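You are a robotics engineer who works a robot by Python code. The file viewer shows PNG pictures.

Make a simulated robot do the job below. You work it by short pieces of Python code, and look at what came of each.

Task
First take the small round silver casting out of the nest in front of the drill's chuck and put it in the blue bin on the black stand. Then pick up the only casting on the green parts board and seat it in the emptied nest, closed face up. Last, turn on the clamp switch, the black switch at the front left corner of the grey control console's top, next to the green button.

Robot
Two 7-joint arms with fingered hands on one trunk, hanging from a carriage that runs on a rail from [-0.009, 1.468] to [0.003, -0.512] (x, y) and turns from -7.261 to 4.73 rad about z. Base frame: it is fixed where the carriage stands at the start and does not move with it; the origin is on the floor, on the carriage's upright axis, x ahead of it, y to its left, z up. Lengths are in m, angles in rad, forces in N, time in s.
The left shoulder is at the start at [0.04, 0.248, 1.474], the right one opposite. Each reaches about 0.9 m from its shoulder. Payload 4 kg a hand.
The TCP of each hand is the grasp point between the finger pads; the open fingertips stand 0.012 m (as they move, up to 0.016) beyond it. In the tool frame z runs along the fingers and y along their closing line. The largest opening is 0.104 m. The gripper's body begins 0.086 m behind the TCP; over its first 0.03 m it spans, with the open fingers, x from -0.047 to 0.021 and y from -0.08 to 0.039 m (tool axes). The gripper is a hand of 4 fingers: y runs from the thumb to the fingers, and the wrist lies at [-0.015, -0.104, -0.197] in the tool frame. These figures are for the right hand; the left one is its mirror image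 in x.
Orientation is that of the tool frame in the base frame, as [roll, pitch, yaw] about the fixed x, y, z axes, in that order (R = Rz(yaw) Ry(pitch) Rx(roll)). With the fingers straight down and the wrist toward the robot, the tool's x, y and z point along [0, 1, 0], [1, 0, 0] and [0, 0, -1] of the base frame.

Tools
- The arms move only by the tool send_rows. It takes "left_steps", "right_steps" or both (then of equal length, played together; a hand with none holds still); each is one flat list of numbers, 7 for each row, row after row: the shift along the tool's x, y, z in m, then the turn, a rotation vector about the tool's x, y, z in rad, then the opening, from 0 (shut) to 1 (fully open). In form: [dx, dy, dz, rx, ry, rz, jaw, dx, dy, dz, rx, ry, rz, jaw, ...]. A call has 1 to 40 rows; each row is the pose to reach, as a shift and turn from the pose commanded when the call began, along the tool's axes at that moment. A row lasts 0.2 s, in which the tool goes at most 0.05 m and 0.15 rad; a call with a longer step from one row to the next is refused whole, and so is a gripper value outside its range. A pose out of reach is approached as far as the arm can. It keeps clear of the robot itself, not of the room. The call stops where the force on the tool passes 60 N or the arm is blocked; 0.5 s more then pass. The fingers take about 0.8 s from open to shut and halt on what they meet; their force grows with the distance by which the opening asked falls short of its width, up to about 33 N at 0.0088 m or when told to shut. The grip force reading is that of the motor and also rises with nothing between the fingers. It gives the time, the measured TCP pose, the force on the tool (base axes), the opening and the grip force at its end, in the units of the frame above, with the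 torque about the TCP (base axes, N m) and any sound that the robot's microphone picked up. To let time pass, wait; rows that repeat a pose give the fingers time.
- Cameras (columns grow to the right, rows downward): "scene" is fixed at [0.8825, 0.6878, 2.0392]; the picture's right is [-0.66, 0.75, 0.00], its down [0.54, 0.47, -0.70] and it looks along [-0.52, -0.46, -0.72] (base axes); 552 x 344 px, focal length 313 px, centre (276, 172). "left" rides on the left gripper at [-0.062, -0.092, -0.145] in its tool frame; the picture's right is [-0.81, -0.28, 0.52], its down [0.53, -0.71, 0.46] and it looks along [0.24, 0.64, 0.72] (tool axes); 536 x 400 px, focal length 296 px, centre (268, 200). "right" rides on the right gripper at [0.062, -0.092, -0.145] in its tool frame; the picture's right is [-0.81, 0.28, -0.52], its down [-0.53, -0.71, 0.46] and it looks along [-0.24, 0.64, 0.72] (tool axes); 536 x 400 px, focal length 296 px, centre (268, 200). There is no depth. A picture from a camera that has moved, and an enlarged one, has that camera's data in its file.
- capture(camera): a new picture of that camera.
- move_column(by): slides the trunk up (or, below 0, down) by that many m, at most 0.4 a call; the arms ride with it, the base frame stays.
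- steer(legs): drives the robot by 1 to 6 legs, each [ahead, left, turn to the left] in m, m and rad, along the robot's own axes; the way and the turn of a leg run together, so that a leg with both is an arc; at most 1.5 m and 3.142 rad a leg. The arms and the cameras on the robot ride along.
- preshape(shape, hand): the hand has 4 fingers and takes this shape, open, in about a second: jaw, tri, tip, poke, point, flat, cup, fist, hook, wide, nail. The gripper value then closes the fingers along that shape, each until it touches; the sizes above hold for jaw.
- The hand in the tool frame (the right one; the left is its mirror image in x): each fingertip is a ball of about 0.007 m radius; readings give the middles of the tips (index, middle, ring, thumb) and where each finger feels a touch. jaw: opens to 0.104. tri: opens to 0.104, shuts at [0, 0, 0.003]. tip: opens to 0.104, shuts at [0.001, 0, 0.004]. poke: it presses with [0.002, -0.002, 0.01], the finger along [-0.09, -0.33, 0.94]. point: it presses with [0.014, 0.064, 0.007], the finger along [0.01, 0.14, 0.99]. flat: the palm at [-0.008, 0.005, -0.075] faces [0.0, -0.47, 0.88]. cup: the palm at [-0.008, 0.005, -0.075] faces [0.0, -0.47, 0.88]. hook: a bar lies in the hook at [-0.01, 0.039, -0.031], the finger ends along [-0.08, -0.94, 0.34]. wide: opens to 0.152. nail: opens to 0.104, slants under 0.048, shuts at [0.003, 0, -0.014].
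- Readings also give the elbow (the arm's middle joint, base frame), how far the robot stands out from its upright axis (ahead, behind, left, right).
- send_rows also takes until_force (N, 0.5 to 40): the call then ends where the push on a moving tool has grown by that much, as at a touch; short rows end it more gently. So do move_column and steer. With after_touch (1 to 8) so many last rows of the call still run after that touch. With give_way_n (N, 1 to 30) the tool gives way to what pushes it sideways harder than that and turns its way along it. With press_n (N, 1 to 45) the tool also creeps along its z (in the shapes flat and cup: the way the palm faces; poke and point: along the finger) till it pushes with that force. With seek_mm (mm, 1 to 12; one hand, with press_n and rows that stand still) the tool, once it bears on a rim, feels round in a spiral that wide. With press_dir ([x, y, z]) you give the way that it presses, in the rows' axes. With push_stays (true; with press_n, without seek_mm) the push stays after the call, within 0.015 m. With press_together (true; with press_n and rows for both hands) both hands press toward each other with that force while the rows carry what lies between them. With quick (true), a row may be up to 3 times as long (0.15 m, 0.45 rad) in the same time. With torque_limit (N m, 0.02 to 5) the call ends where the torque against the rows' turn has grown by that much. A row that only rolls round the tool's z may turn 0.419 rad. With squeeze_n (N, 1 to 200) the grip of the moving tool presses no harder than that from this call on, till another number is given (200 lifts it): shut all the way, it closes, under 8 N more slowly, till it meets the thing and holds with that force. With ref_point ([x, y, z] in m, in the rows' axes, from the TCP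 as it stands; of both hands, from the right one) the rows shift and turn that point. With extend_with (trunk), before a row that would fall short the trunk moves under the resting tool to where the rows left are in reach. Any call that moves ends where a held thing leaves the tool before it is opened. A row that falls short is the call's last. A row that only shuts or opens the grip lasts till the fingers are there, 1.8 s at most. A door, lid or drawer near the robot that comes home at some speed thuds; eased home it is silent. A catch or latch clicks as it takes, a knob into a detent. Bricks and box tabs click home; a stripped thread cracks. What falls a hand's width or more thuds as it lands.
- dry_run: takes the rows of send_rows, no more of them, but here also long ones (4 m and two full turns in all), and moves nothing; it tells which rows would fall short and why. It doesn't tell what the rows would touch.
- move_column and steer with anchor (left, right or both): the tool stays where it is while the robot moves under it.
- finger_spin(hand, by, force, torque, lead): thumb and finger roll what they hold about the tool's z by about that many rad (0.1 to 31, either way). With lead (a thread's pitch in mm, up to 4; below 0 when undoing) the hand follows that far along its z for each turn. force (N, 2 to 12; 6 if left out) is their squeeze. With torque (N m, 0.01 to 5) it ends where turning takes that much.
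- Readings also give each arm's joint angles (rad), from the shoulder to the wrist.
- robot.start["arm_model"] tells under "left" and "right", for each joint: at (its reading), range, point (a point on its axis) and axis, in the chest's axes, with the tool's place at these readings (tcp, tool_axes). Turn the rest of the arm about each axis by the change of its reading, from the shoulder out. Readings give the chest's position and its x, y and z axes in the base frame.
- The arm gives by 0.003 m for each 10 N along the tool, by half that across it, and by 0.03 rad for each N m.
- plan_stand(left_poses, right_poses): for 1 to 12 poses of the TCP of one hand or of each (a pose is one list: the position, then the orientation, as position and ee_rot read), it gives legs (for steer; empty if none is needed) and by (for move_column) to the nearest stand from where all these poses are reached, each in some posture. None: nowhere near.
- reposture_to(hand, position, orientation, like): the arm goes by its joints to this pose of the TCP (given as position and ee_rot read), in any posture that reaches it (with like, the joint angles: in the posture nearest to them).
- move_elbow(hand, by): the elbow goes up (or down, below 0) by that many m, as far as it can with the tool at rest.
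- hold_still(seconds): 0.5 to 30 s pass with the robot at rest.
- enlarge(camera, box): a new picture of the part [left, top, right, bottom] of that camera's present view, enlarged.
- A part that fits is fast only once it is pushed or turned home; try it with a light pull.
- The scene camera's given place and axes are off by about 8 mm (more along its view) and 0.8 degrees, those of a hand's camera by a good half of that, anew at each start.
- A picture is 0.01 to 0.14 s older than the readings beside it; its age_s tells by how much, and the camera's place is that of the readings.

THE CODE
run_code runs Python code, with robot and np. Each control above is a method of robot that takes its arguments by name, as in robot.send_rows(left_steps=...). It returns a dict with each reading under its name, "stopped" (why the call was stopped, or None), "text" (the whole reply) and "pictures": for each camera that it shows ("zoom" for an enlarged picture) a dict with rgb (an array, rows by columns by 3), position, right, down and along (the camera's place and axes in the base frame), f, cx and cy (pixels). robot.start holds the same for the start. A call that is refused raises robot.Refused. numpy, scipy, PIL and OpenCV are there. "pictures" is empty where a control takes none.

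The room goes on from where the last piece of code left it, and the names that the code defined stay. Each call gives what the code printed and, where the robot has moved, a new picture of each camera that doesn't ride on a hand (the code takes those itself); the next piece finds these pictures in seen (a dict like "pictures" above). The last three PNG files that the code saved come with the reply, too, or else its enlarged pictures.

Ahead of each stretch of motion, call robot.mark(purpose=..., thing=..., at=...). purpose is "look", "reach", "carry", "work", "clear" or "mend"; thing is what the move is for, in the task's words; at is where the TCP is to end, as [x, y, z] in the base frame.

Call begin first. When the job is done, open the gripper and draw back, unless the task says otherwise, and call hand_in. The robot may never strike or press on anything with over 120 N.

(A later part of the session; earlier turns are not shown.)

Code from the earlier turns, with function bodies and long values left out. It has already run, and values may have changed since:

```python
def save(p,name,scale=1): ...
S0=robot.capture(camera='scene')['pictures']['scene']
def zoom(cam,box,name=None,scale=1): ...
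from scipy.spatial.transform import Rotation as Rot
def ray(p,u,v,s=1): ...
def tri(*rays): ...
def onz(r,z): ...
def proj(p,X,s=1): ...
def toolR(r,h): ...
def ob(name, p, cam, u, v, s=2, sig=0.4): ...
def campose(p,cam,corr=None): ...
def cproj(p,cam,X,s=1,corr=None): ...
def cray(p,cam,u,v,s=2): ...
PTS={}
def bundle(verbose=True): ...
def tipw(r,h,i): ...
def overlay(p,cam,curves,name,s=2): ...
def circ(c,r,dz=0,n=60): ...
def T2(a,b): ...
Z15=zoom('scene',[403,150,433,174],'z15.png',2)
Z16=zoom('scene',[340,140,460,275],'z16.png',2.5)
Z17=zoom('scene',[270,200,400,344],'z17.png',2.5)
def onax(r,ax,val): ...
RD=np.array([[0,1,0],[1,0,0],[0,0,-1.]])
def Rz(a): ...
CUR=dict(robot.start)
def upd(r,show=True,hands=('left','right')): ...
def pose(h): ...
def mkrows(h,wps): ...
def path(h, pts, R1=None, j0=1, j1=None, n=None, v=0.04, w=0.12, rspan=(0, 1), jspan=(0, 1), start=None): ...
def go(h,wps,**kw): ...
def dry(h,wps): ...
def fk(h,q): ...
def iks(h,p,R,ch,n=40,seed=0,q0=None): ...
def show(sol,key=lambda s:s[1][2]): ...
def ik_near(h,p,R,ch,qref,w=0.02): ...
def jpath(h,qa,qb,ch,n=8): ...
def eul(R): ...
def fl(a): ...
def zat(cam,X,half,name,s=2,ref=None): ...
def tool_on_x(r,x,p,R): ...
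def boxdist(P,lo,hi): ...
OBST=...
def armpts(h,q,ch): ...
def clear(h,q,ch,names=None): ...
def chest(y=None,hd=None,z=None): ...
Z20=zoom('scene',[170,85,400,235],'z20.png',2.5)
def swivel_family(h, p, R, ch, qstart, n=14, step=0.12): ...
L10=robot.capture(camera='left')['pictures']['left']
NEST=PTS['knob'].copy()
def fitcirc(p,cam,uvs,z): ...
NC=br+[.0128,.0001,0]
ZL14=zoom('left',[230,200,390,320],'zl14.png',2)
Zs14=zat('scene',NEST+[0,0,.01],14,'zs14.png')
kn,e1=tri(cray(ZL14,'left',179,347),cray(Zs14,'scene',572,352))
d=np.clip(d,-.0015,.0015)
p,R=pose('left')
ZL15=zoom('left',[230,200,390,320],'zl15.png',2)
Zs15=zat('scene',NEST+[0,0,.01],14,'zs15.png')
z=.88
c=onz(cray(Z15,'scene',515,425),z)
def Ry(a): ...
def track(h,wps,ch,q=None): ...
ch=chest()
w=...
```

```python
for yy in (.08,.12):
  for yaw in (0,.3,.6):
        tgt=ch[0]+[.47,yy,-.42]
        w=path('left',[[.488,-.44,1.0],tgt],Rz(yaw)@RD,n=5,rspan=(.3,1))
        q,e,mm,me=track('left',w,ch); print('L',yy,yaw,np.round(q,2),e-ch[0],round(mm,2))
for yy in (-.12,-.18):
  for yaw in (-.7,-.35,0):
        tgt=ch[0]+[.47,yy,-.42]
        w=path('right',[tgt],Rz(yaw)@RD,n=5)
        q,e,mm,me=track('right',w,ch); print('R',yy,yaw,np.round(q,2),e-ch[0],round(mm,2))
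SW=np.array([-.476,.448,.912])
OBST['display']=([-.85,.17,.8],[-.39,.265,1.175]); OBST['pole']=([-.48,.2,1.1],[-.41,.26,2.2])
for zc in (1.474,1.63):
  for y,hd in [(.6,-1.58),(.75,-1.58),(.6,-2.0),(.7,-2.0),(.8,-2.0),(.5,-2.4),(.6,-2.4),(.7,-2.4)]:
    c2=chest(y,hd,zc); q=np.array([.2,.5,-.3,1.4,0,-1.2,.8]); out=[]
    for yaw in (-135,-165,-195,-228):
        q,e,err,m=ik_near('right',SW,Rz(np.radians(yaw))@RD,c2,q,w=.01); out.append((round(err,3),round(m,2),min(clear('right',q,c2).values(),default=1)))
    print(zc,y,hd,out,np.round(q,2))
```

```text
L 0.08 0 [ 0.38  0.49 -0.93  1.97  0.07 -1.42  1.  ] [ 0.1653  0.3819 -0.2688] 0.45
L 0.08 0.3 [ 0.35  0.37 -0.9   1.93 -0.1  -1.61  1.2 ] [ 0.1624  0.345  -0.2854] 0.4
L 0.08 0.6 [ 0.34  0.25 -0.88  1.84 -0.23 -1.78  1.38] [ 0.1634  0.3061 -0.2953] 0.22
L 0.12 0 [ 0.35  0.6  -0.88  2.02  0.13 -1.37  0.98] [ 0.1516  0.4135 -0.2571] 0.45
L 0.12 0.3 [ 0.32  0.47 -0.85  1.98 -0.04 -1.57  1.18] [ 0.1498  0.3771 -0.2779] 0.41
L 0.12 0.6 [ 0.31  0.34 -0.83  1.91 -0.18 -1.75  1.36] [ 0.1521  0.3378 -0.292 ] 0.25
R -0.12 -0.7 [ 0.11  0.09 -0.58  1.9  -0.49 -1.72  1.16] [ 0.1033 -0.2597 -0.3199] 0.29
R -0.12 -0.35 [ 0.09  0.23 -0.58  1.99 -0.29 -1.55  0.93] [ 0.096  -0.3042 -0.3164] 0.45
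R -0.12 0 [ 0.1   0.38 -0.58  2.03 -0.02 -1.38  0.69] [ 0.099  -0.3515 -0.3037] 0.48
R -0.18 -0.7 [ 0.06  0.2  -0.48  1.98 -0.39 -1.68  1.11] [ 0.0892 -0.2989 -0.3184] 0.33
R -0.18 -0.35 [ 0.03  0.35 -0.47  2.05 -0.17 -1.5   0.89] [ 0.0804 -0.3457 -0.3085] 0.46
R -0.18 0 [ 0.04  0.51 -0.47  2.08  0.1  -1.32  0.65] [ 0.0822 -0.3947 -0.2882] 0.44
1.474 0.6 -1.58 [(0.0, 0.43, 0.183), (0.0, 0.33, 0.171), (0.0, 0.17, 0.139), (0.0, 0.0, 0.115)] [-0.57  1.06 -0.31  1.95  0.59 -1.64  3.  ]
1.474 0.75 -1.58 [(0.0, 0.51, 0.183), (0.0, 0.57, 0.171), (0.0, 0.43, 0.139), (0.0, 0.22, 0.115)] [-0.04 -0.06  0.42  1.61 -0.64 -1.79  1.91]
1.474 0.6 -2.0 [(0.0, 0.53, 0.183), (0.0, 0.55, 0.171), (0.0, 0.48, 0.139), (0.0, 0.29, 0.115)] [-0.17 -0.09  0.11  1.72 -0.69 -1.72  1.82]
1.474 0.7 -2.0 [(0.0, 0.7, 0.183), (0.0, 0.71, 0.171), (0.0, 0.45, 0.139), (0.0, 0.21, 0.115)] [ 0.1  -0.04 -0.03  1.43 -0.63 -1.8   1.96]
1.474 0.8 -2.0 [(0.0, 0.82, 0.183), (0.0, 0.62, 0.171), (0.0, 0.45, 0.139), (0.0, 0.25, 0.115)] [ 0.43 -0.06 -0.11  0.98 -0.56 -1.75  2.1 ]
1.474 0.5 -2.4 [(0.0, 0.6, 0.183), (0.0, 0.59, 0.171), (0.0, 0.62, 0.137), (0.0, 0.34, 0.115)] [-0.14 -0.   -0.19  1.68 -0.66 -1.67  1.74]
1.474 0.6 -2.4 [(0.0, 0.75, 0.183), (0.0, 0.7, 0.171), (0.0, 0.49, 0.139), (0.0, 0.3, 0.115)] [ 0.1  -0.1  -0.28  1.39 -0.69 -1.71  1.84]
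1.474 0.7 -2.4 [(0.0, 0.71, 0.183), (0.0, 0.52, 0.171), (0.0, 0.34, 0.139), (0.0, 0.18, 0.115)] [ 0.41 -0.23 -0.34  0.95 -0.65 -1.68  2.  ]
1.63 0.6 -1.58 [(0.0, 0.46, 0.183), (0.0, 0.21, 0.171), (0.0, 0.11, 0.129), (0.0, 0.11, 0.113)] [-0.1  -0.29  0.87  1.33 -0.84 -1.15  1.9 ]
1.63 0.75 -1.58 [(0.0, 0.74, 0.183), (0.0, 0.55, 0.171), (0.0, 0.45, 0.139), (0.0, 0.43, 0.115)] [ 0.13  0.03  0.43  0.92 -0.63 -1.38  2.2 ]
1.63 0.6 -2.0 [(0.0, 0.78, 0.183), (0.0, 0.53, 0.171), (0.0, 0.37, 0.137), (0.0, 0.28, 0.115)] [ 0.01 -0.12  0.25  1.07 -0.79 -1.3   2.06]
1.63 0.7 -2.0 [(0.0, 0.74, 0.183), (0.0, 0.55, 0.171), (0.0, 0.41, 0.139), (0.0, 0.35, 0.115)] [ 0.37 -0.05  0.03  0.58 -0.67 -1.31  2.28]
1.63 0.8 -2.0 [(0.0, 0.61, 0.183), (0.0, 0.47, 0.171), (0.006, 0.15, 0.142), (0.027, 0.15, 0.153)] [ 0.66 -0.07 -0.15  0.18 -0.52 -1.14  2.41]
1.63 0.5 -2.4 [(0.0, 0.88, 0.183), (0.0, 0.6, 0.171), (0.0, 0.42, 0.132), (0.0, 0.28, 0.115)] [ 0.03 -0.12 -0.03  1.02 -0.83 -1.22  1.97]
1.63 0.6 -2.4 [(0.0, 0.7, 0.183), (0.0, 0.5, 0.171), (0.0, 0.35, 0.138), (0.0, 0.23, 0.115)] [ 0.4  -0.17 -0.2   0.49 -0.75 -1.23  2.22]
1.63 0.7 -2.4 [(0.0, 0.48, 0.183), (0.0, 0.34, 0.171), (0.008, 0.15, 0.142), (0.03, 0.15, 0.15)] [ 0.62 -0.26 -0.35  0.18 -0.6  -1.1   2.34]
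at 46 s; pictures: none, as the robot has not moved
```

```python
ch=chest(); c0,Rc=ch
p,R=pose('left')
tl=np.array([p[0]-.015,p[1]+.012,c0[2]-.40])
robot.mark(purpose='clear',thing='casting seated in the nest',at=fl(tl))
wl=[(p,R,.27),(p,R,.33),(p+[0,0,.002],R,.33)]+path('left',[p+[0,0,.09],tl],R,.33,.33,n=9,start=(p+[0,0,.002],R))
tr=c0+Rc@[.52,-.22,-.40]
wr=path('right',[[.64,-.85,1.02],tr],Rc@Rz(-.785)@RD,.42,.42,n=12)
print(track('right',wr,ch),track('left',wl,ch))
d=robot.dry_run(right_steps=mkrows('right',wr),left_steps=mkrows('left',wl));print(d['text'])
if 'fall short' not in d['text']:
    r=upd(robot.send_rows(right_steps=mkrows('right',wr),left_steps=mkrows('left',wl)))
    L16=robot.capture(camera='left')['pictures']['left']
    ZL16=zat('left',NEST,45,'zl16.png',ref=L16)
    Zs16=zoom('scene',[148,168,176,192],'zs16.png',2)
    R16=robot.capture(camera='right')['pictures']['right']; save(R16,'r16.png',2)
```

```text
(array([ 0.2287,  0.263 , -0.448 ,  1.8605, -0.2728, -1.7184,  1.1525]), array([ 0.1448, -0.8207,  1.1727]), 0.2886883491063723, 2.4285216420764043e-05) (array([ 0.3626,  0.2111, -0.8671,  1.8571, -0.2426, -1.8594,  1.3848]), array([ 0.174 , -0.2073,  1.1808]), 0.1477233573799801, 8.63562681927768e-06)
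every row is in reach
left fingertips at the last pose, as now bent (base frame): [[0.491, -0.427, 1.071], [0.483, -0.412, 1.072], [0.456, -0.412, 1.141], [0.459, -0.441, 1.072]]
right fingertips at the last pose, as now bent (base frame): [[0.552, -0.731, 1.071], [0.539, -0.744, 1.071], [0.502, -0.73, 1.13], [0.504, -0.696, 1.072]]
clock: 49.2
left_position: [0.4735, -0.4285, 1.0751]
left_ee_rot: [-3.14, -0.003, 2.22]
left_wrist_force: [0.0, -0.3, -0.8]
left_moment: [0.05, 0.02, -0.01]
left_finger_gap: 0.0356
left_grasp_force: 0.0
left_shape: tri
left_fingertips: [[-0.0077, 0.0235, 0.0037], [0.0098, 0.0253, 0.0036], [0.0253, -0.0072, -0.054], [0.0013, -0.0264, 0.003]]
left_joint angles: [0.363, 0.201, -0.862, 1.85, -0.251, -1.864, 1.375]
left_elbow: [0.1751, -0.2116, 1.1799]
right_position: [0.5244, -0.7171, 1.0753]
right_ee_rot: [-3.137, 0.002, 0.79]
right_wrist_force: [0.3, 0.2, 0.6]
right_moment: [-0.06, -0.02, 0.01]
right_finger_gap: 0.0431
right_grasp_force: 0.0
right_shape: tri
right_fingertips: [[0.0082, 0.0291, 0.0043], [-0.0091, 0.0284, 0.0043], [-0.0249, -0.0065, -0.0548], [0.0005, -0.0295, 0.0033]]
right_joint angles: [0.236, 0.269, -0.454, 1.861, -0.262, -1.73, 1.159]
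right_elbow: [0.147, -0.8246, 1.1751]
left joints allow a turn about the tool's z of: [4.712, -0.349]
right joints allow a turn about the tool's z of: [0.873, -4.538]
trunk travel left (down, up): [-0.596, 0.167]
robot x, y, heading: [0.0068, -0.5031, 0.016]
stands out: [0.571, 0.094, 0.359, 0.392]
chest position: [0.0033, -0.502, 1.4746]
chest axes: [[1.0, 0.0079, -0.0001], [-0.0079, 1.0, 0.0], [0.0001, 0.0, 1.0]]
zl16.png (400, 536, 3) {'f': 1309.0, 'cx': -150.6, 'cy': -207.5}
zs16.png (344, 552, 3) {'f': 4491.5, 'cx': 1910.0, 'cy': 57.3}
at 49 s; pictures: scene, zl16.png, zs16.png, r16.png
```

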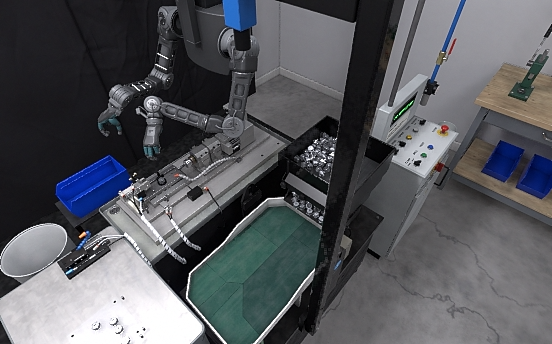

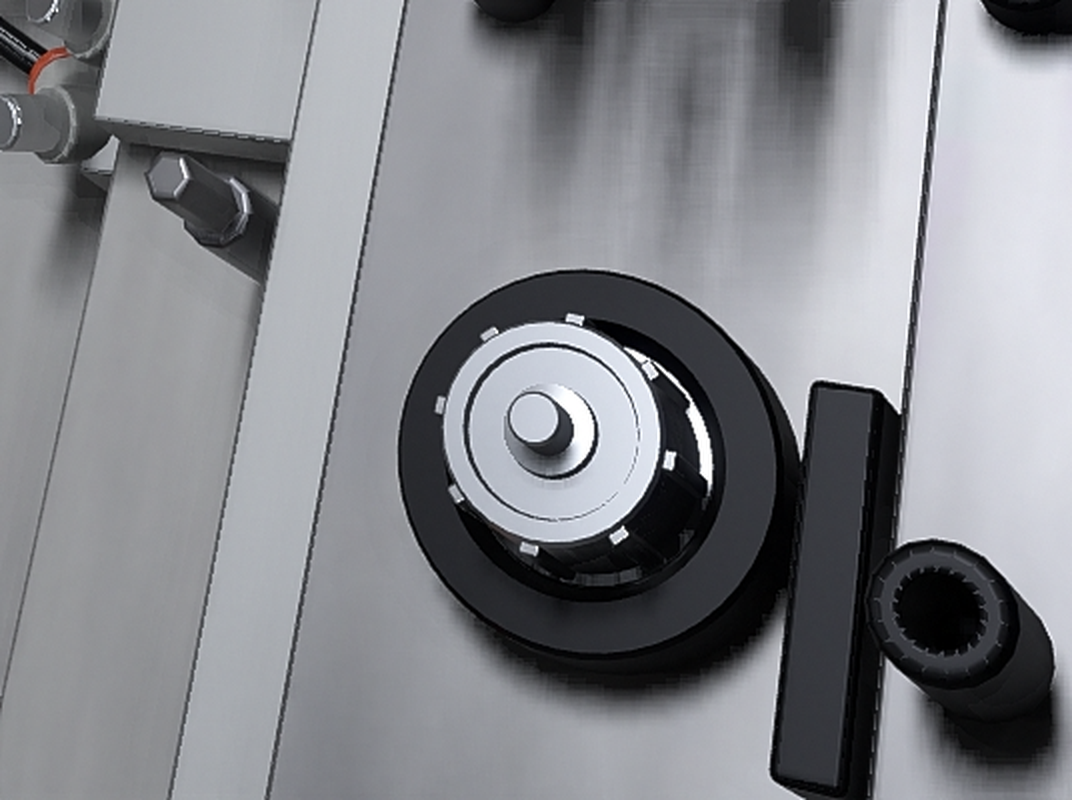

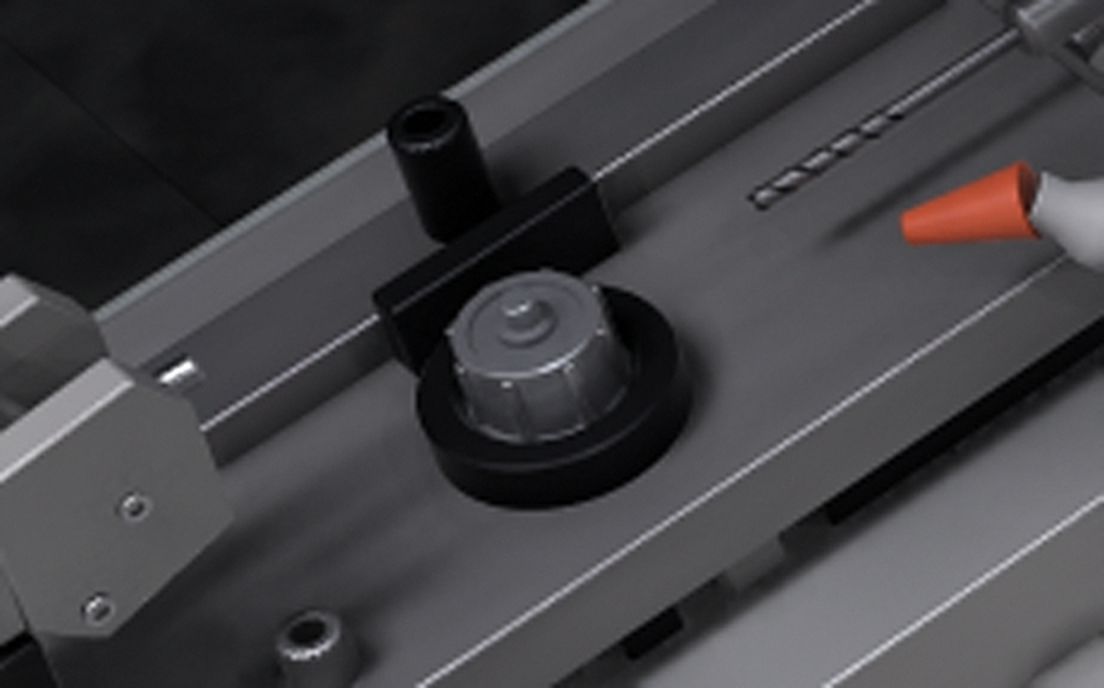

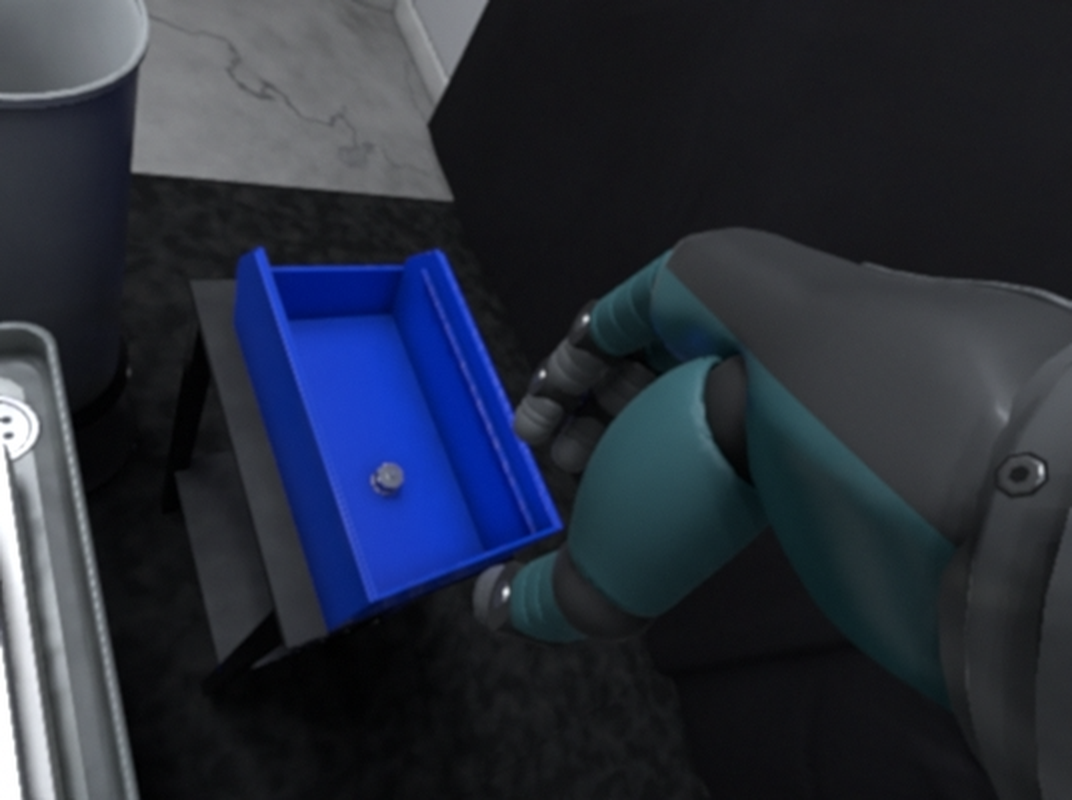

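```python
Z21=zoom('scene',[360,60,450,170],'z21.png',2.5)
def az(r): o,d=r; return o[:2],d[:2]/np.linalg.norm(d[:2])
def isect(a,b):
    t=np.linalg.solve(np.c_[a[1],-b[1]],b[0]-a[0]); return a[0]+t[0]*a[1]
sl=[az(cray(Z17,'scene',u,v,2.5)) for u,v in [(570,400),(660,400)]]
ll=[az(cray(L10,'left',u,v)) for u,v in [(637,60),(706,48)]]
for a in sl:
    print([isect(a,b) for b in ll])
print('lower edge',onax(cray(Z17,'scene',511,772,2.5),1,.465))
for zc in (1.63,):
  for y,hd in [(.72,-1.42),(.78,-1.42),(.84,-1.42),(.75,-1.5),(.8,-1.5)]:
    c2=chest(y,hd,zc); q=np.array([.2,.5,-.3,1.4,0,-1.2,.8]); out=[]
    for yaw in (-135,-165,-195,-228):
        q,e,err,m=ik_near('right',SW,Rz(np.radians(yaw))@RD,c2,q,w=.01); out.append((round(err,3),round(m,2),min(clear('right',q,c2).values(),default=1)))
    print(zc,y,hd,out,np.round(q,2))
```

```text
z21.png (344, 552, 3) {'f': 980.0, 'cx': -127.4, 'cy': 350.3}
[array([0.4218, 0.44  ]), array([0.4632, 0.4617])]
[array([0.4178, 0.4905]), array([0.4644, 0.5097])]
lower edge [0.4565 0.465  0.5538]
1.63 0.72 -1.42 [(0.0, 0.57, 0.183), (0.0, 0.39, 0.171), (0.0, 0.32, 0.139), (0.0, 0.33, 0.115)] [-0.02 -0.08  0.74  1.14 -0.69 -1.33  2.08]
1.63 0.78 -1.42 [(0.0, 0.7, 0.183), (0.0, 0.53, 0.171), (0.0, 0.46, 0.139), (0.0, 0.47, 0.115)] [ 0.09  0.06  0.58  0.94 -0.6  -1.38  2.19]
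1.63 0.84 -1.42 [(0.0, 0.78, 0.183), (0.0, 0.64, 0.171), (0.0, 0.57, 0.139), (0.0, 0.57, 0.115)] [ 0.3   0.2   0.41  0.61 -0.51 -1.34  2.31]
1.63 0.75 -1.5 [(0.0, 0.7, 0.183), (0.0, 0.52, 0.171), (0.0, 0.42, 0.139), (0.0, 0.42, 0.115)] [ 0.07  0.02  0.54  0.99 -0.63 -1.37  2.17]
1.63 0.8 -1.5 [(0.0, 0.77, 0.183), (0.0, 0.6, 0.171), (0.0, 0.51, 0.139), (0.0, 0.52, 0.115)] [ 0.22  0.12  0.41  0.76 -0.56 -1.37  2.26]
at 49 s; pictures: z21.png
```

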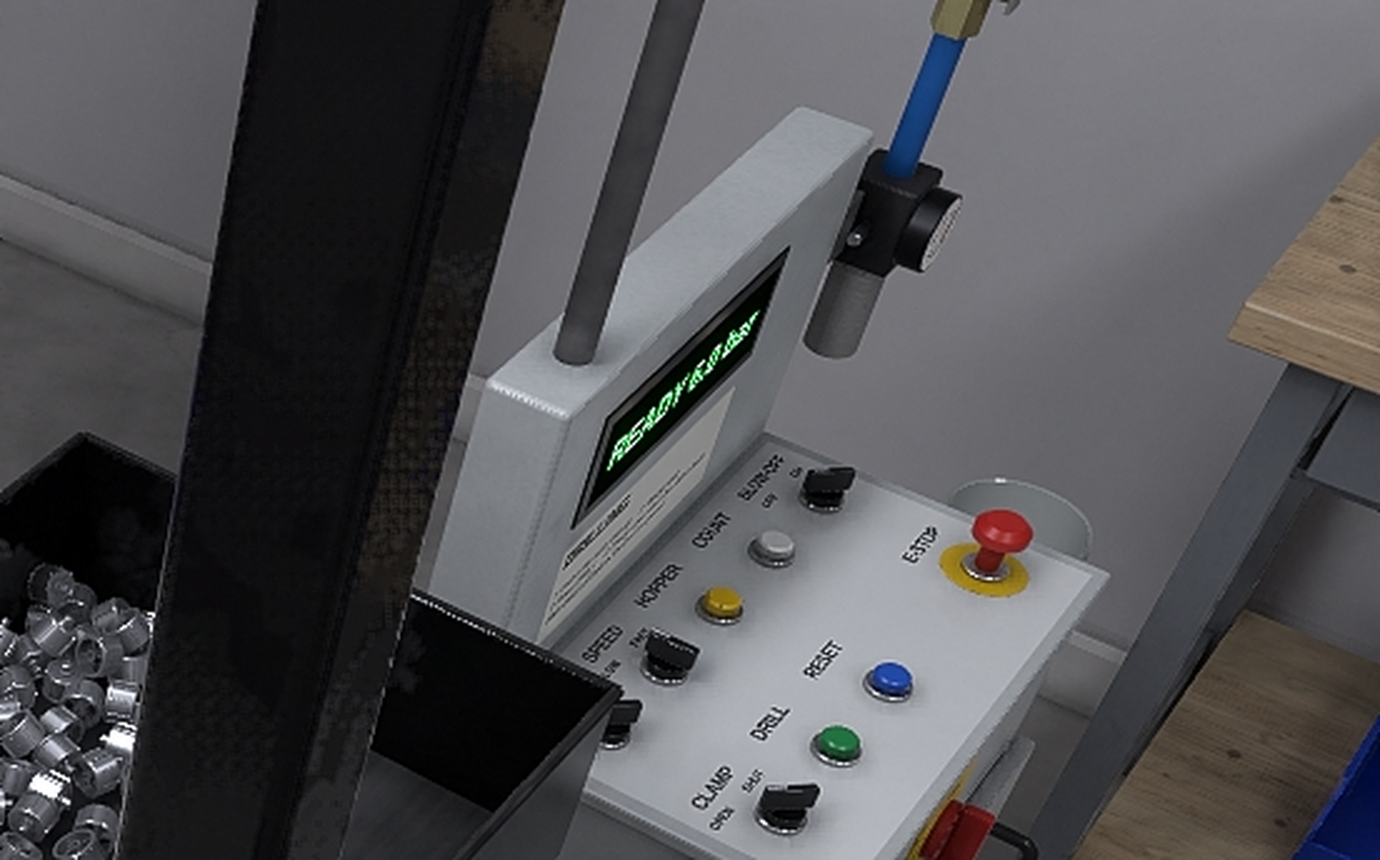

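```python
for zt in (.86,.885,.92):
    b=onz(cray(Z21,'scene',765,432,2.5),zt); c=onax(cray(Z21,'scene',570,415,2.5),1,b[1]); 
    print(zt,'display foot',b,'near top',c,'pole',onz(cray(Z21,'scene',575,354,2.5),c[2]),'lid corner',onz(cray(Z16,'scene',845,240,2.5),zt))
    pb=onz(cray(Z21,'scene',575,354,2.5),c[2]); print('   pole top in view',onax(cray(S0,'scene',1056,0,2.5),1,pb[1]))
```

```text
0.86 display foot [-0.9203  0.2387  0.86  ] near top [-0.4482  0.2387  1.1275] pole [-0.5119  0.2087  1.1275] lid corner [-0.4409  0.514   0.86  ]
   pole top in view [-0.5106  0.2087  1.6213]
0.885 display foot [-0.8823  0.2481  0.885 ] near top [-0.4201  0.2481  1.1468] pole [-0.4825  0.2187  1.1468] lid corner [-0.4129  0.5176  0.885 ]
   pole top in view [-0.4811  0.2187  1.6303]
0.92 display foot [-0.829   0.2612  0.92  ] near top [-0.3807  0.2612  1.1739] pole [-0.4412  0.2327  1.1739] lid corner [-0.3737  0.5225  0.92  ]
   pole top in view [-0.4399  0.2327  1.6428]
at 49 s; pictures: none, as the robot has not moved
```

```python
SW=np.array([-.477,.448,.912])
robot.mark(purpose='reach',thing='clamp switch',at=fl(SW))
r=upd(robot.move_column(by=0.155),show=False); print(r['stopped'],CUR['left_position'],CUR['right_position'],CUR['chest position'])
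if r['stopped'] is None:
    r=upd(robot.steer(legs=[[0,0,-1.573],[-1.28,0,0]]))
    R17=robot.capture(camera='right')['pictures']['right']; save(R17,'r17.png',2)
    L17=robot.capture(camera='left')['pictures']['left']; save(L17,'l17.png',2)
    S17=robot.capture(camera='scene')['pictures']['scene']; save(S17,'s17.png',2.5)
```

```text
None [0.4744, -0.4292, 1.2284] [0.5244, -0.7178, 1.2284] [0.003, -0.5028, 1.6281]
clock: 61.9
left_position: [0.0583, 0.289, 1.2303]
left_ee_rot: [3.139, -0.003, 0.628]
left_wrist_force: [-0.2, -1.3, -1.0]
left_moment: [-0.01, 0.0, -0.02]
left_finger_gap: 0.0356
left_grasp_force: 0.1
left_shape: tri
left_fingertips: [[-0.0077, 0.0235, 0.0037], [0.0098, 0.0253, 0.0036], [0.0253, -0.0072, -0.054], [0.0013, -0.0264, 0.003]]
left_joint angles: [0.37, 0.204, -0.869, 1.848, -0.244, -1.866, 1.384]
left_elbow: [0.2863, 0.5816, 1.3368]
right_position: [-0.23, 0.2435, 1.2301]
right_ee_rot: [-3.138, 0.002, -0.798]
right_wrist_force: [0.0, 0.5, 0.1]
right_moment: [0.01, 0.0, 0.01]
right_finger_gap: 0.0431
right_grasp_force: 0.0
right_shape: tri
right_fingertips: [[0.0082, 0.0291, 0.0043], [-0.0091, 0.0284, 0.0043], [-0.0249, -0.0065, -0.0548], [0.0005, -0.0295, 0.0033]]
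right_joint angles: [0.237, 0.271, -0.456, 1.859, -0.262, -1.728, 1.159]
right_elbow: [-0.3268, 0.6276, 1.325]
trunk travel left (down, up): [-0.751, 0.012]
robot x, y, heading: [-0.003, 0.7656, -1.578]
stands out: [0.571, 0.094, 0.36, 0.392]
chest position: [-0.0048, 0.7612, 1.6297]
chest axes: [[-0.0112, -0.9999, 0.0003], [0.9999, -0.0112, -0.0001], [0.0001, 0.0003, 1.0]]
at 62 s; pictures: scene, r17.png, l17.png, s17.png
```

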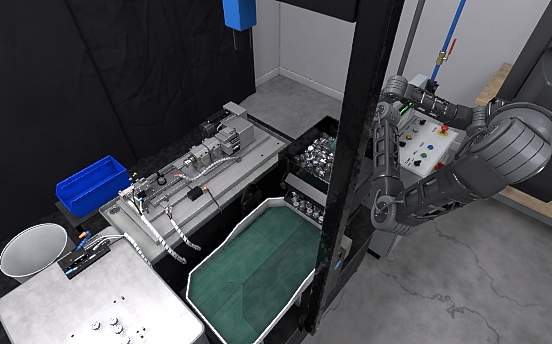

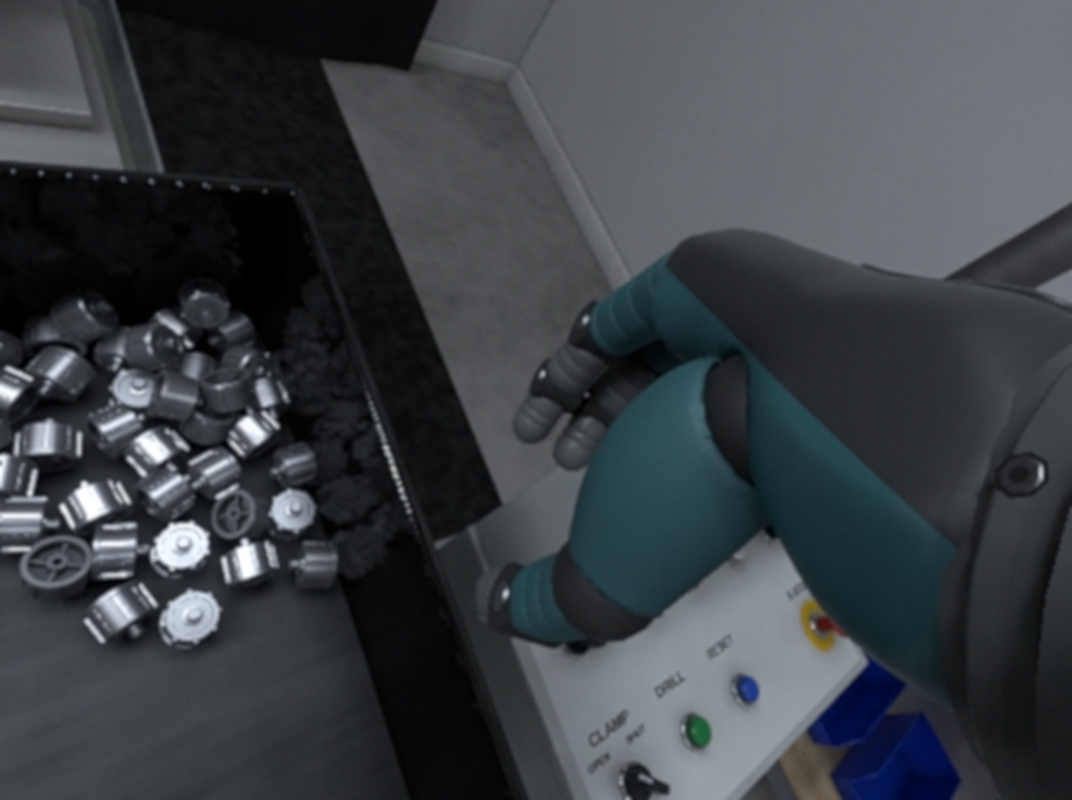

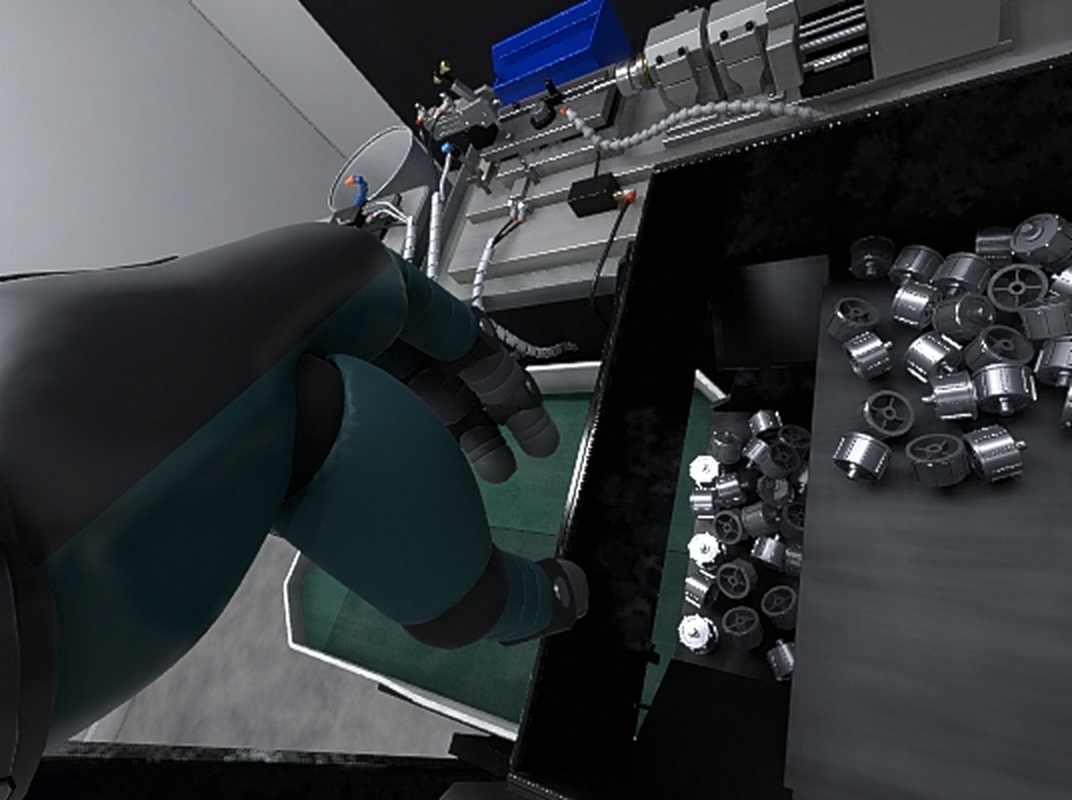

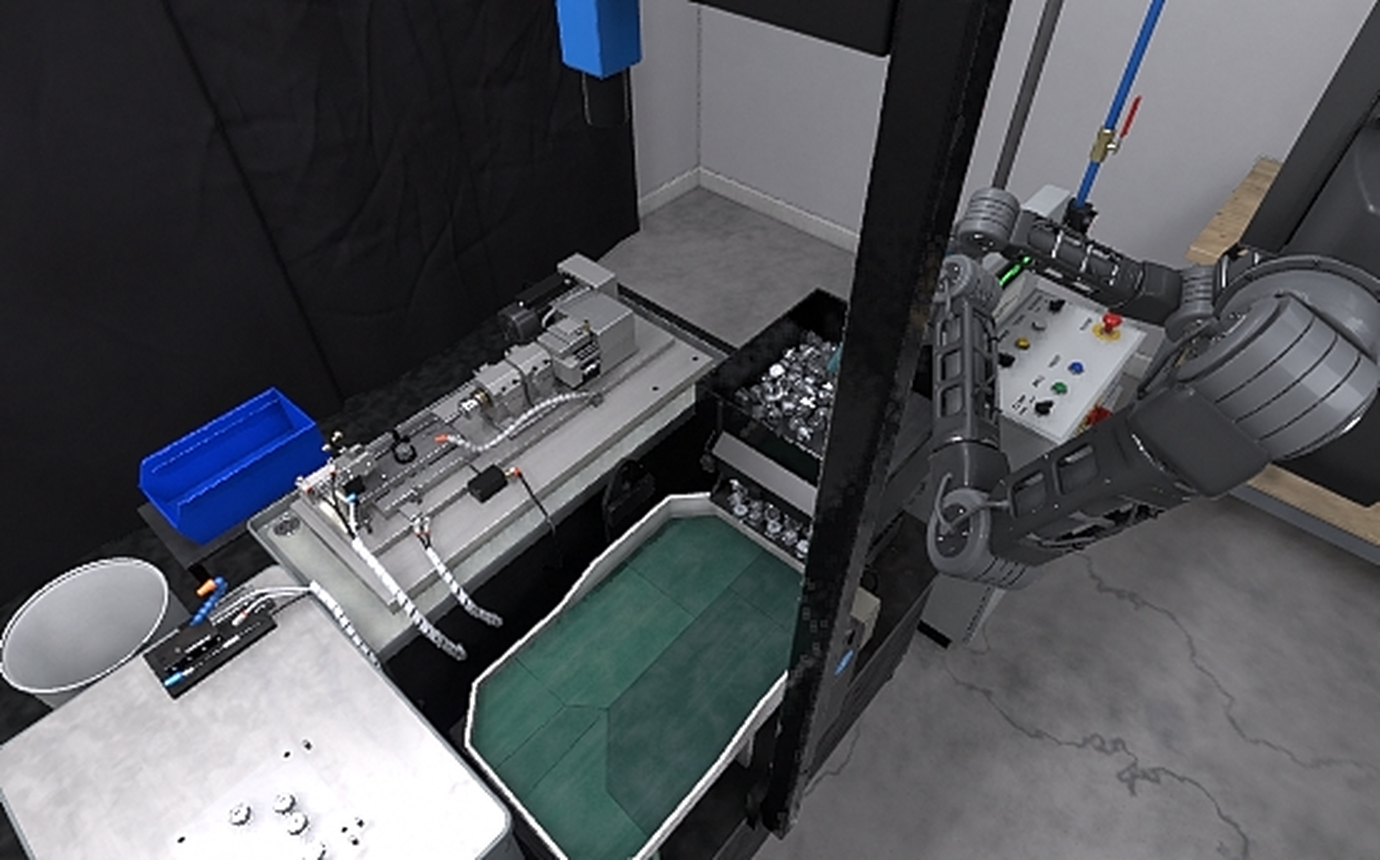

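```python
ZR17=zoom('right',[280,320,387,400],'zr17.png',2)
print('hopper corner',T2((Z20,'scene',932,175,2.5),(R17,'right',297,187)))
print('green',T2((Z15,'scene',731,124),(R17,'right',700,732)))
```

```text
zr17.png (400, 536, 3) {'f': 1477.5, 'cx': -59.5, 'cy': -600.0}
hopper corner (array([-0.2522,  0.0032,  1.1069]), [0.0013, 0.0013])
green (array([-0.5418,  0.4499,  0.9144]), [0.0001, 0.0001])
at 62 s; pictures: zr17.png
```

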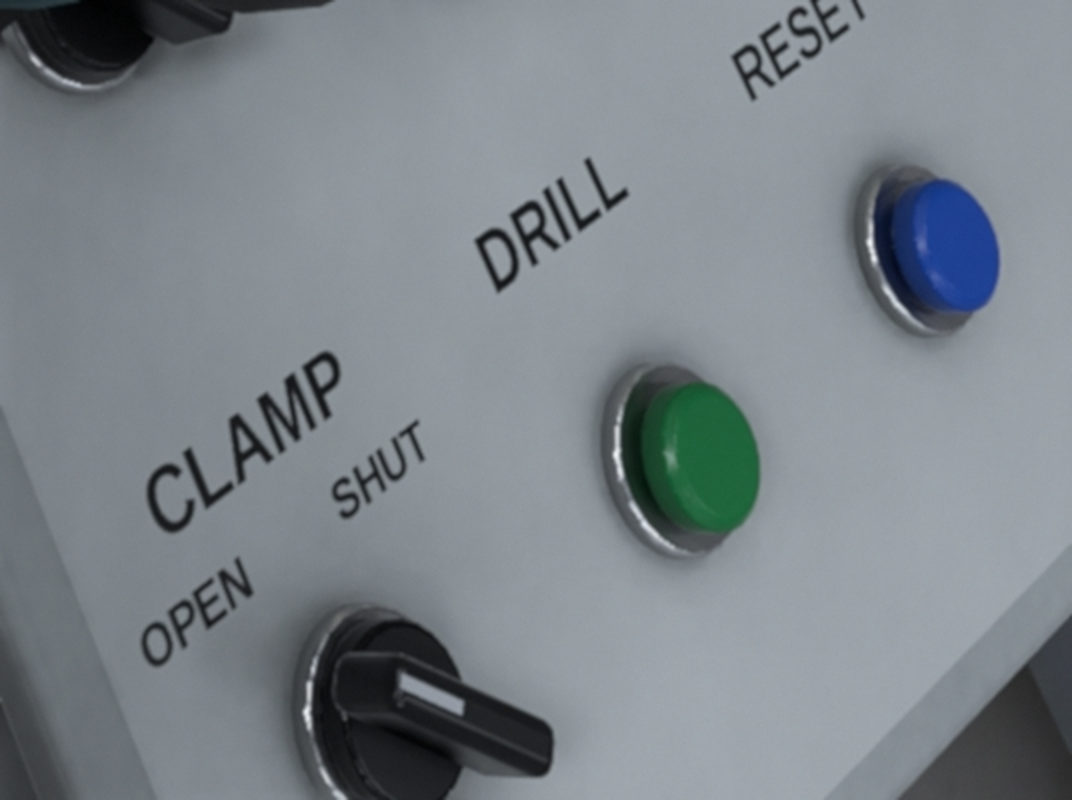

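```python
for n,a,b in [('m0',(466,309),(400,686)),('m1',(540,304),(464,707)),('green',(731,124),(711,456)),('shutT',(440,252),(421,432)),('drillD',(445,134),(499,290))]:
    print(n,T2((Z15,'scene',*a),(ZR17,'right',*b)))
    if n in('m0','m1','green'): ob(n,Z15,'scene',*a,sig=.2);ob(n,ZR17,'right',*b,sig=1.0)
m0=T2((Z15,'scene',466,309),(ZR17,'right',400,686))[0]; m1=T2((Z15,'scene',540,304),(ZR17,'right',464,707))[0]
zt=(m0[2]+m1[2])/2
e0=onz(cray(Z15,'scene',458,309),zt); e1=onz(cray(Z15,'scene',650,298),zt); print(e0,e1,(e0+e1)/2,np.linalg.norm(e0-e1))
f0=onz(cray(ZR17,'right',392,683),zt); f1=onz(cray(ZR17,'right',552,745),zt); print(f0,f1,(f0+f1)/2,np.linalg.norm(f0-f1),np.degrees(np.arctan2(*(f0-f1)[1::-1])))
print('thick',np.linalg.norm(onz(cray(ZR17,'right',440,672),zt)-onz(cray(ZR17,'right',425,725),zt)))
C=(e0+e1)/2
u=np.array([np.cos(np.radians(-45)),np.sin(np.radians(-45)),0]);v=np.array([-u[1],u[0],0])
def rect(C,a,b,dz): 
    t=np.linspace(-1,1,20)[:,None]; return np.vstack([C+t*a*u+b*v,C+t*a*u-b*v,C+a*u+t*b*v,C-a*u+t*b*v])+[0,0,dz]
cv=[rect(C,.0175,.004,0),rect(C,.0175,.004,-.016),circ(C,.014,-.016),circ(C,.016,-.027)]
overlay(Z15,'scene',cv,'o1.png');overlay(ZR17,'right',cv,'o2.png')
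```

```text
m0 (array([-0.4443,  0.439 ,  0.9311]), [0.0009, 0.0009])
m1 (array([-0.4552,  0.4481,  0.9303]), [0.0009, 0.0009])
green (array([-0.5437,  0.4501,  0.914 ]), [0.0009, 0.0009])
shutT (array([-0.4954,  0.4215,  0.8975]), [0.0009, 0.0009])
drillD (array([-0.5237,  0.4088,  0.9002]), [0.0014, 0.0014])
[-0.4425  0.4376  0.9307] [-0.4679  0.4618  0.9307] [-0.4552  0.4497  0.9307] 0.035130450235871635
[-0.4443  0.4388  0.9307] [-0.4697  0.4619  0.9307] [-0.457   0.4503  0.9307] 0.03435843829905646 -42.290112619178615
thick 0.008402903916430197
at 62 s; pictures: o1.png, o2.png
```

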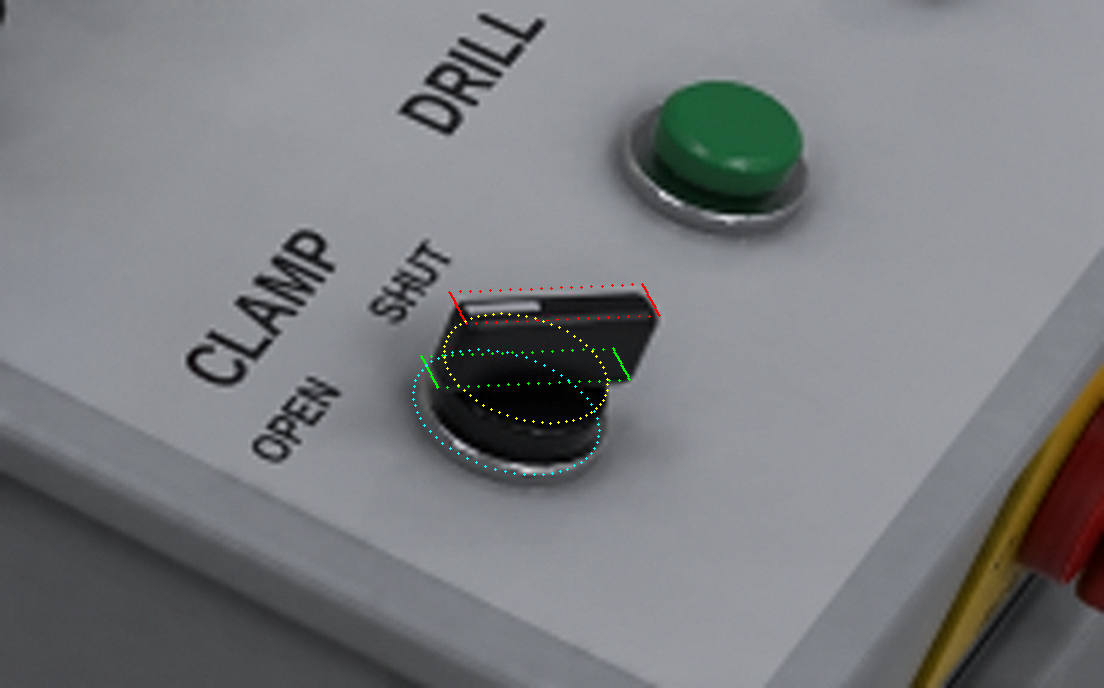

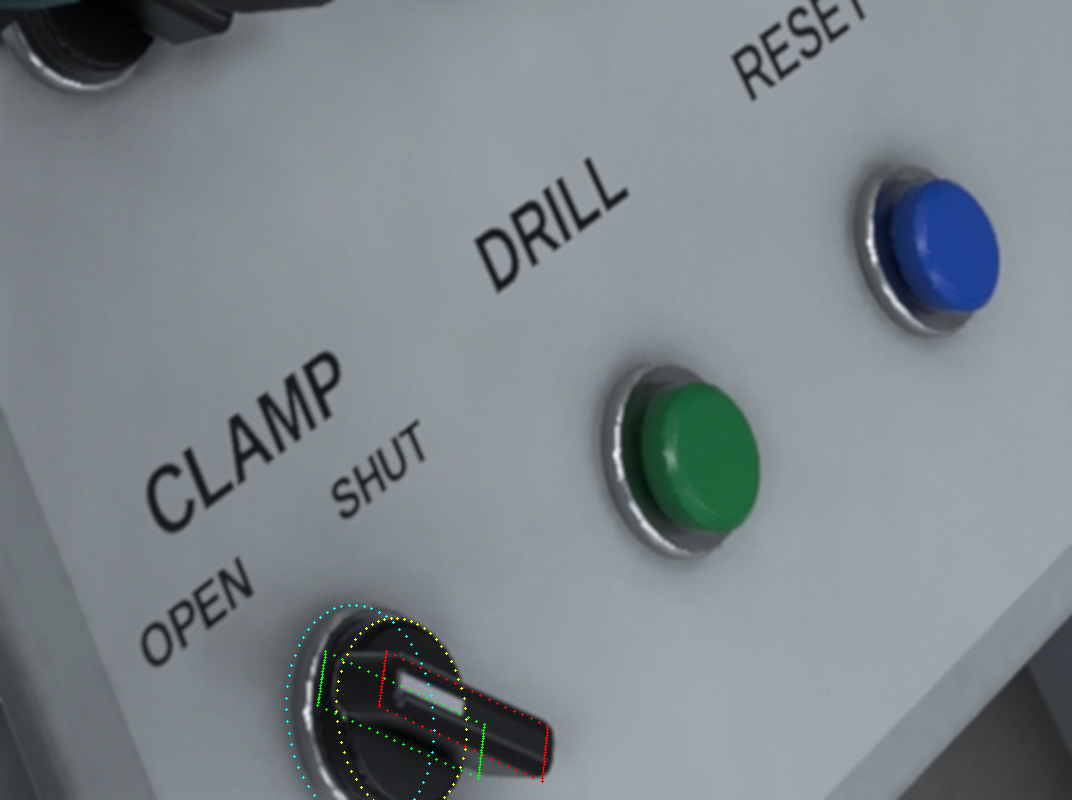

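```python
OBST['hopper']=([-.258,0.0,0.6],[.135,.39,1.112]); OBST['display']=([-.87,.18,.8],[-.39,.265,1.17]); OBST['pole']=([-.48,.21,1.1],[-.44,.245,2.2])
SWC=np.array([-.4565,.4503,.9307]); YW=np.radians(-134); RS=Rz(YW)@RD
PS=SWC+[0,0,-.004]
robot.mark(purpose='reach',thing='clamp switch',at=fl(PS))
w=path('right',[[-.33,.42,1.24],[SWC[0],SWC[1],1.2],[SWC[0],SWC[1],1.1],[SWC[0],SWC[1],.975]],RS,.42,.28,n=14)
turn=[(PS,Rz(YW-a)@RD,.2) for a in np.linspace(0,np.radians(95),9)]
q=np.array(CUR['right_joint angles'])
for pp,RR_,j in w[1::2]+turn[::2]:
    q,e,err,m=ik_near('right',pp,RR_,chest(),q); cam=pp+RR_@[.062,-.092,-.145]
    print(pp,np.round(q,2),np.round(e,2),round(m,2),clear('right',q,chest()),'cam',round(min(boxdist(cam,*v) for v in OBST.values()),3))
d=dry('right',w+turn)
if 'fall short' not in d['text']:
    r=go('right',w)
    R18=robot.capture(camera='right')['pictures']['right']; save(R18,'r18.png',2)
    ZR18=zat('right',SWC,60,'zr18.png',ref=R18)
    Zs18=zat('scene',SWC+[0,0,.02],16,'zs18.png')
```

```text
[-0.2436  0.2662  1.2311] [ 0.17  0.31 -0.43  1.95 -0.25 -1.74  1.16] [-0.34  0.65  1.33] 0.27 {'hopper': 0.119, 'pole': 0.198, 'display': 0.159} cam 0.264
[-0.2895  0.3287  1.2295] [-0.06  0.44 -0.32  2.16 -0.2  -1.71  1.15] [-0.38  0.71  1.33] 0.3 {'hopper': 0.122, 'pole': 0.172, 'display': 0.133} cam 0.263
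[-0.3546  0.3918  1.2124] [-0.38  0.55 -0.09  2.3  -0.12 -1.54  1.15] [-0.42  0.8   1.36] 0.22 {'hopper': 0.139, 'pole': 0.17, 'display': 0.138} cam 0.247
[-0.4187  0.4341  1.1631] [-0.64  0.59  0.1   2.23 -0.06 -1.25  1.15] [-0.43  0.86  1.4 ] 0.28 {'hopper': 0.174, 'pole': 0.19, 'display': 0.169} cam 0.213
[-0.4514  0.4487  1.0789] [-0.64  0.56  0.06  1.98 -0.12 -0.99  1.19] [-0.43  0.86  1.39] 0.51 {'hopper': 0.196, 'pole': 0.205, 'display': 0.184} cam 0.162
[-0.4564  0.4503  1.0015] [-0.54  0.49 -0.01  1.71 -0.22 -0.81  1.23] [-0.4   0.85  1.37] 0.62 {'hopper': 0.196, 'pole': 0.228, 'display': 0.185} cam 0.127
[-0.4565  0.4503  0.975 ] [-0.49  0.45 -0.03  1.6  -0.27 -0.75  1.25] [-0.39  0.84  1.36] 0.66 {'hopper': 0.196, 'pole': 0.238, 'display': 0.185} cam 0.123
[-0.4565  0.4503  0.9267] [-0.4   0.39 -0.06  1.4  -0.36 -0.63  1.29] [-0.37  0.81  1.34] 0.75 {'hopper': 0.196, 'display': 0.185} cam 0.123
[-0.4565  0.4503  0.9267] [-0.32  0.23  0.04  1.37 -0.5  -0.88  1.52] [-0.33  0.79  1.32] 0.63 {'hopper': 0.157, 'pole': 0.246, 'display': 0.185} cam 0.097
[-0.4565  0.4503  0.9267] [-0.2   0.11  0.13  1.29 -0.58 -1.11  1.75] [-0.29  0.76  1.31] 0.51 {'hopper': 0.119, 'pole': 0.224, 'display': 0.185} cam 0.108
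[-0.4565  0.4503  0.9267] [-0.05  0.04  0.23  1.16 -0.6  -1.31  1.98] [-0.27  0.71  1.3 ] 0.44 {'hopper': 0.103, 'pole': 0.192, 'display': 0.158} cam 0.09
[-0.4565  0.4503  0.9267] [ 0.1   0.02  0.36  1.   -0.59 -1.46  2.23] [-0.27  0.66  1.31] 0.42 {'hopper': 0.114, 'pole': 0.15, 'display': 0.117} cam 0.075
every row is in reach
right fingertips at the last pose, as now bent (base frame): [[-0.483, 0.467, 0.923], [-0.468, 0.478, 0.923], [-0.433, 0.462, 0.982], [-0.437, 0.428, 0.924]]
clock: 65.2
left_position: [0.0596, 0.2898, 1.2307]
left_ee_rot: [3.139, -0.003, 0.628]
left_wrist_force: [-0.8, 0.8, 0.6]
left_moment: [-0.01, 0.0, -0.01]
left_finger_gap: 0.0356
left_grasp_force: 0.1
left_shape: tri
left_fingertips: [[-0.0077, 0.0235, 0.0037], [0.0098, 0.0253, 0.0036], [0.0253, -0.0072, -0.054], [0.0013, -0.0264, 0.003]]
left_joint angles: [0.368, 0.204, -0.869, 1.847, -0.244, -1.864, 1.384]
left_elbow: [0.2828, 0.5857, 1.3363]
right_position: [-0.4576, 0.4516, 0.9741]
right_ee_rot: [3.141, 0.001, -0.769]
right_wrist_force: [0.1, -0.2, 0.2]
right_moment: [0.0, 0.0, 0.0]
right_finger_gap: 0.0298
right_grasp_force: 0.1
right_shape: tri
right_fingertips: [[0.0088, 0.0209, 0.0038], [-0.009, 0.0214, 0.0035], [-0.0249, -0.0065, -0.0548], [-0.0007, -0.0224, 0.0033]]
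right_joint angles: [-0.489, 0.503, -0.079, 1.604, -0.269, -0.756, 1.314]
right_elbow: [-0.4087, 0.8344, 1.365]
right joints allow a turn about the tool's z of: [3.316, -5.934]
trunk travel left (down, up): [-0.751, 0.012]
robot x, y, heading: [-0.003, 0.7658, -1.578]
stands out: [0.523, 0.143, 0.36, 0.504]
chest position: [-0.005, 0.7621, 1.6296]
chest axes: [[-0.0112, -0.9999, 0.0], [0.9999, -0.0112, 0.0001], [-0.0001, 0.0, 1.0]]
zr18.png (400, 536, 3) {'f': 983.8, 'cx': 382.9, 'cy': -26.4}
zs18.png (344, 552, 3) {'f': 3326.4, 'cx': -1242.0, 'cy': 331.2}
at 65 s; pictures: scene, r18.png, zr18.png, zs18.png
```

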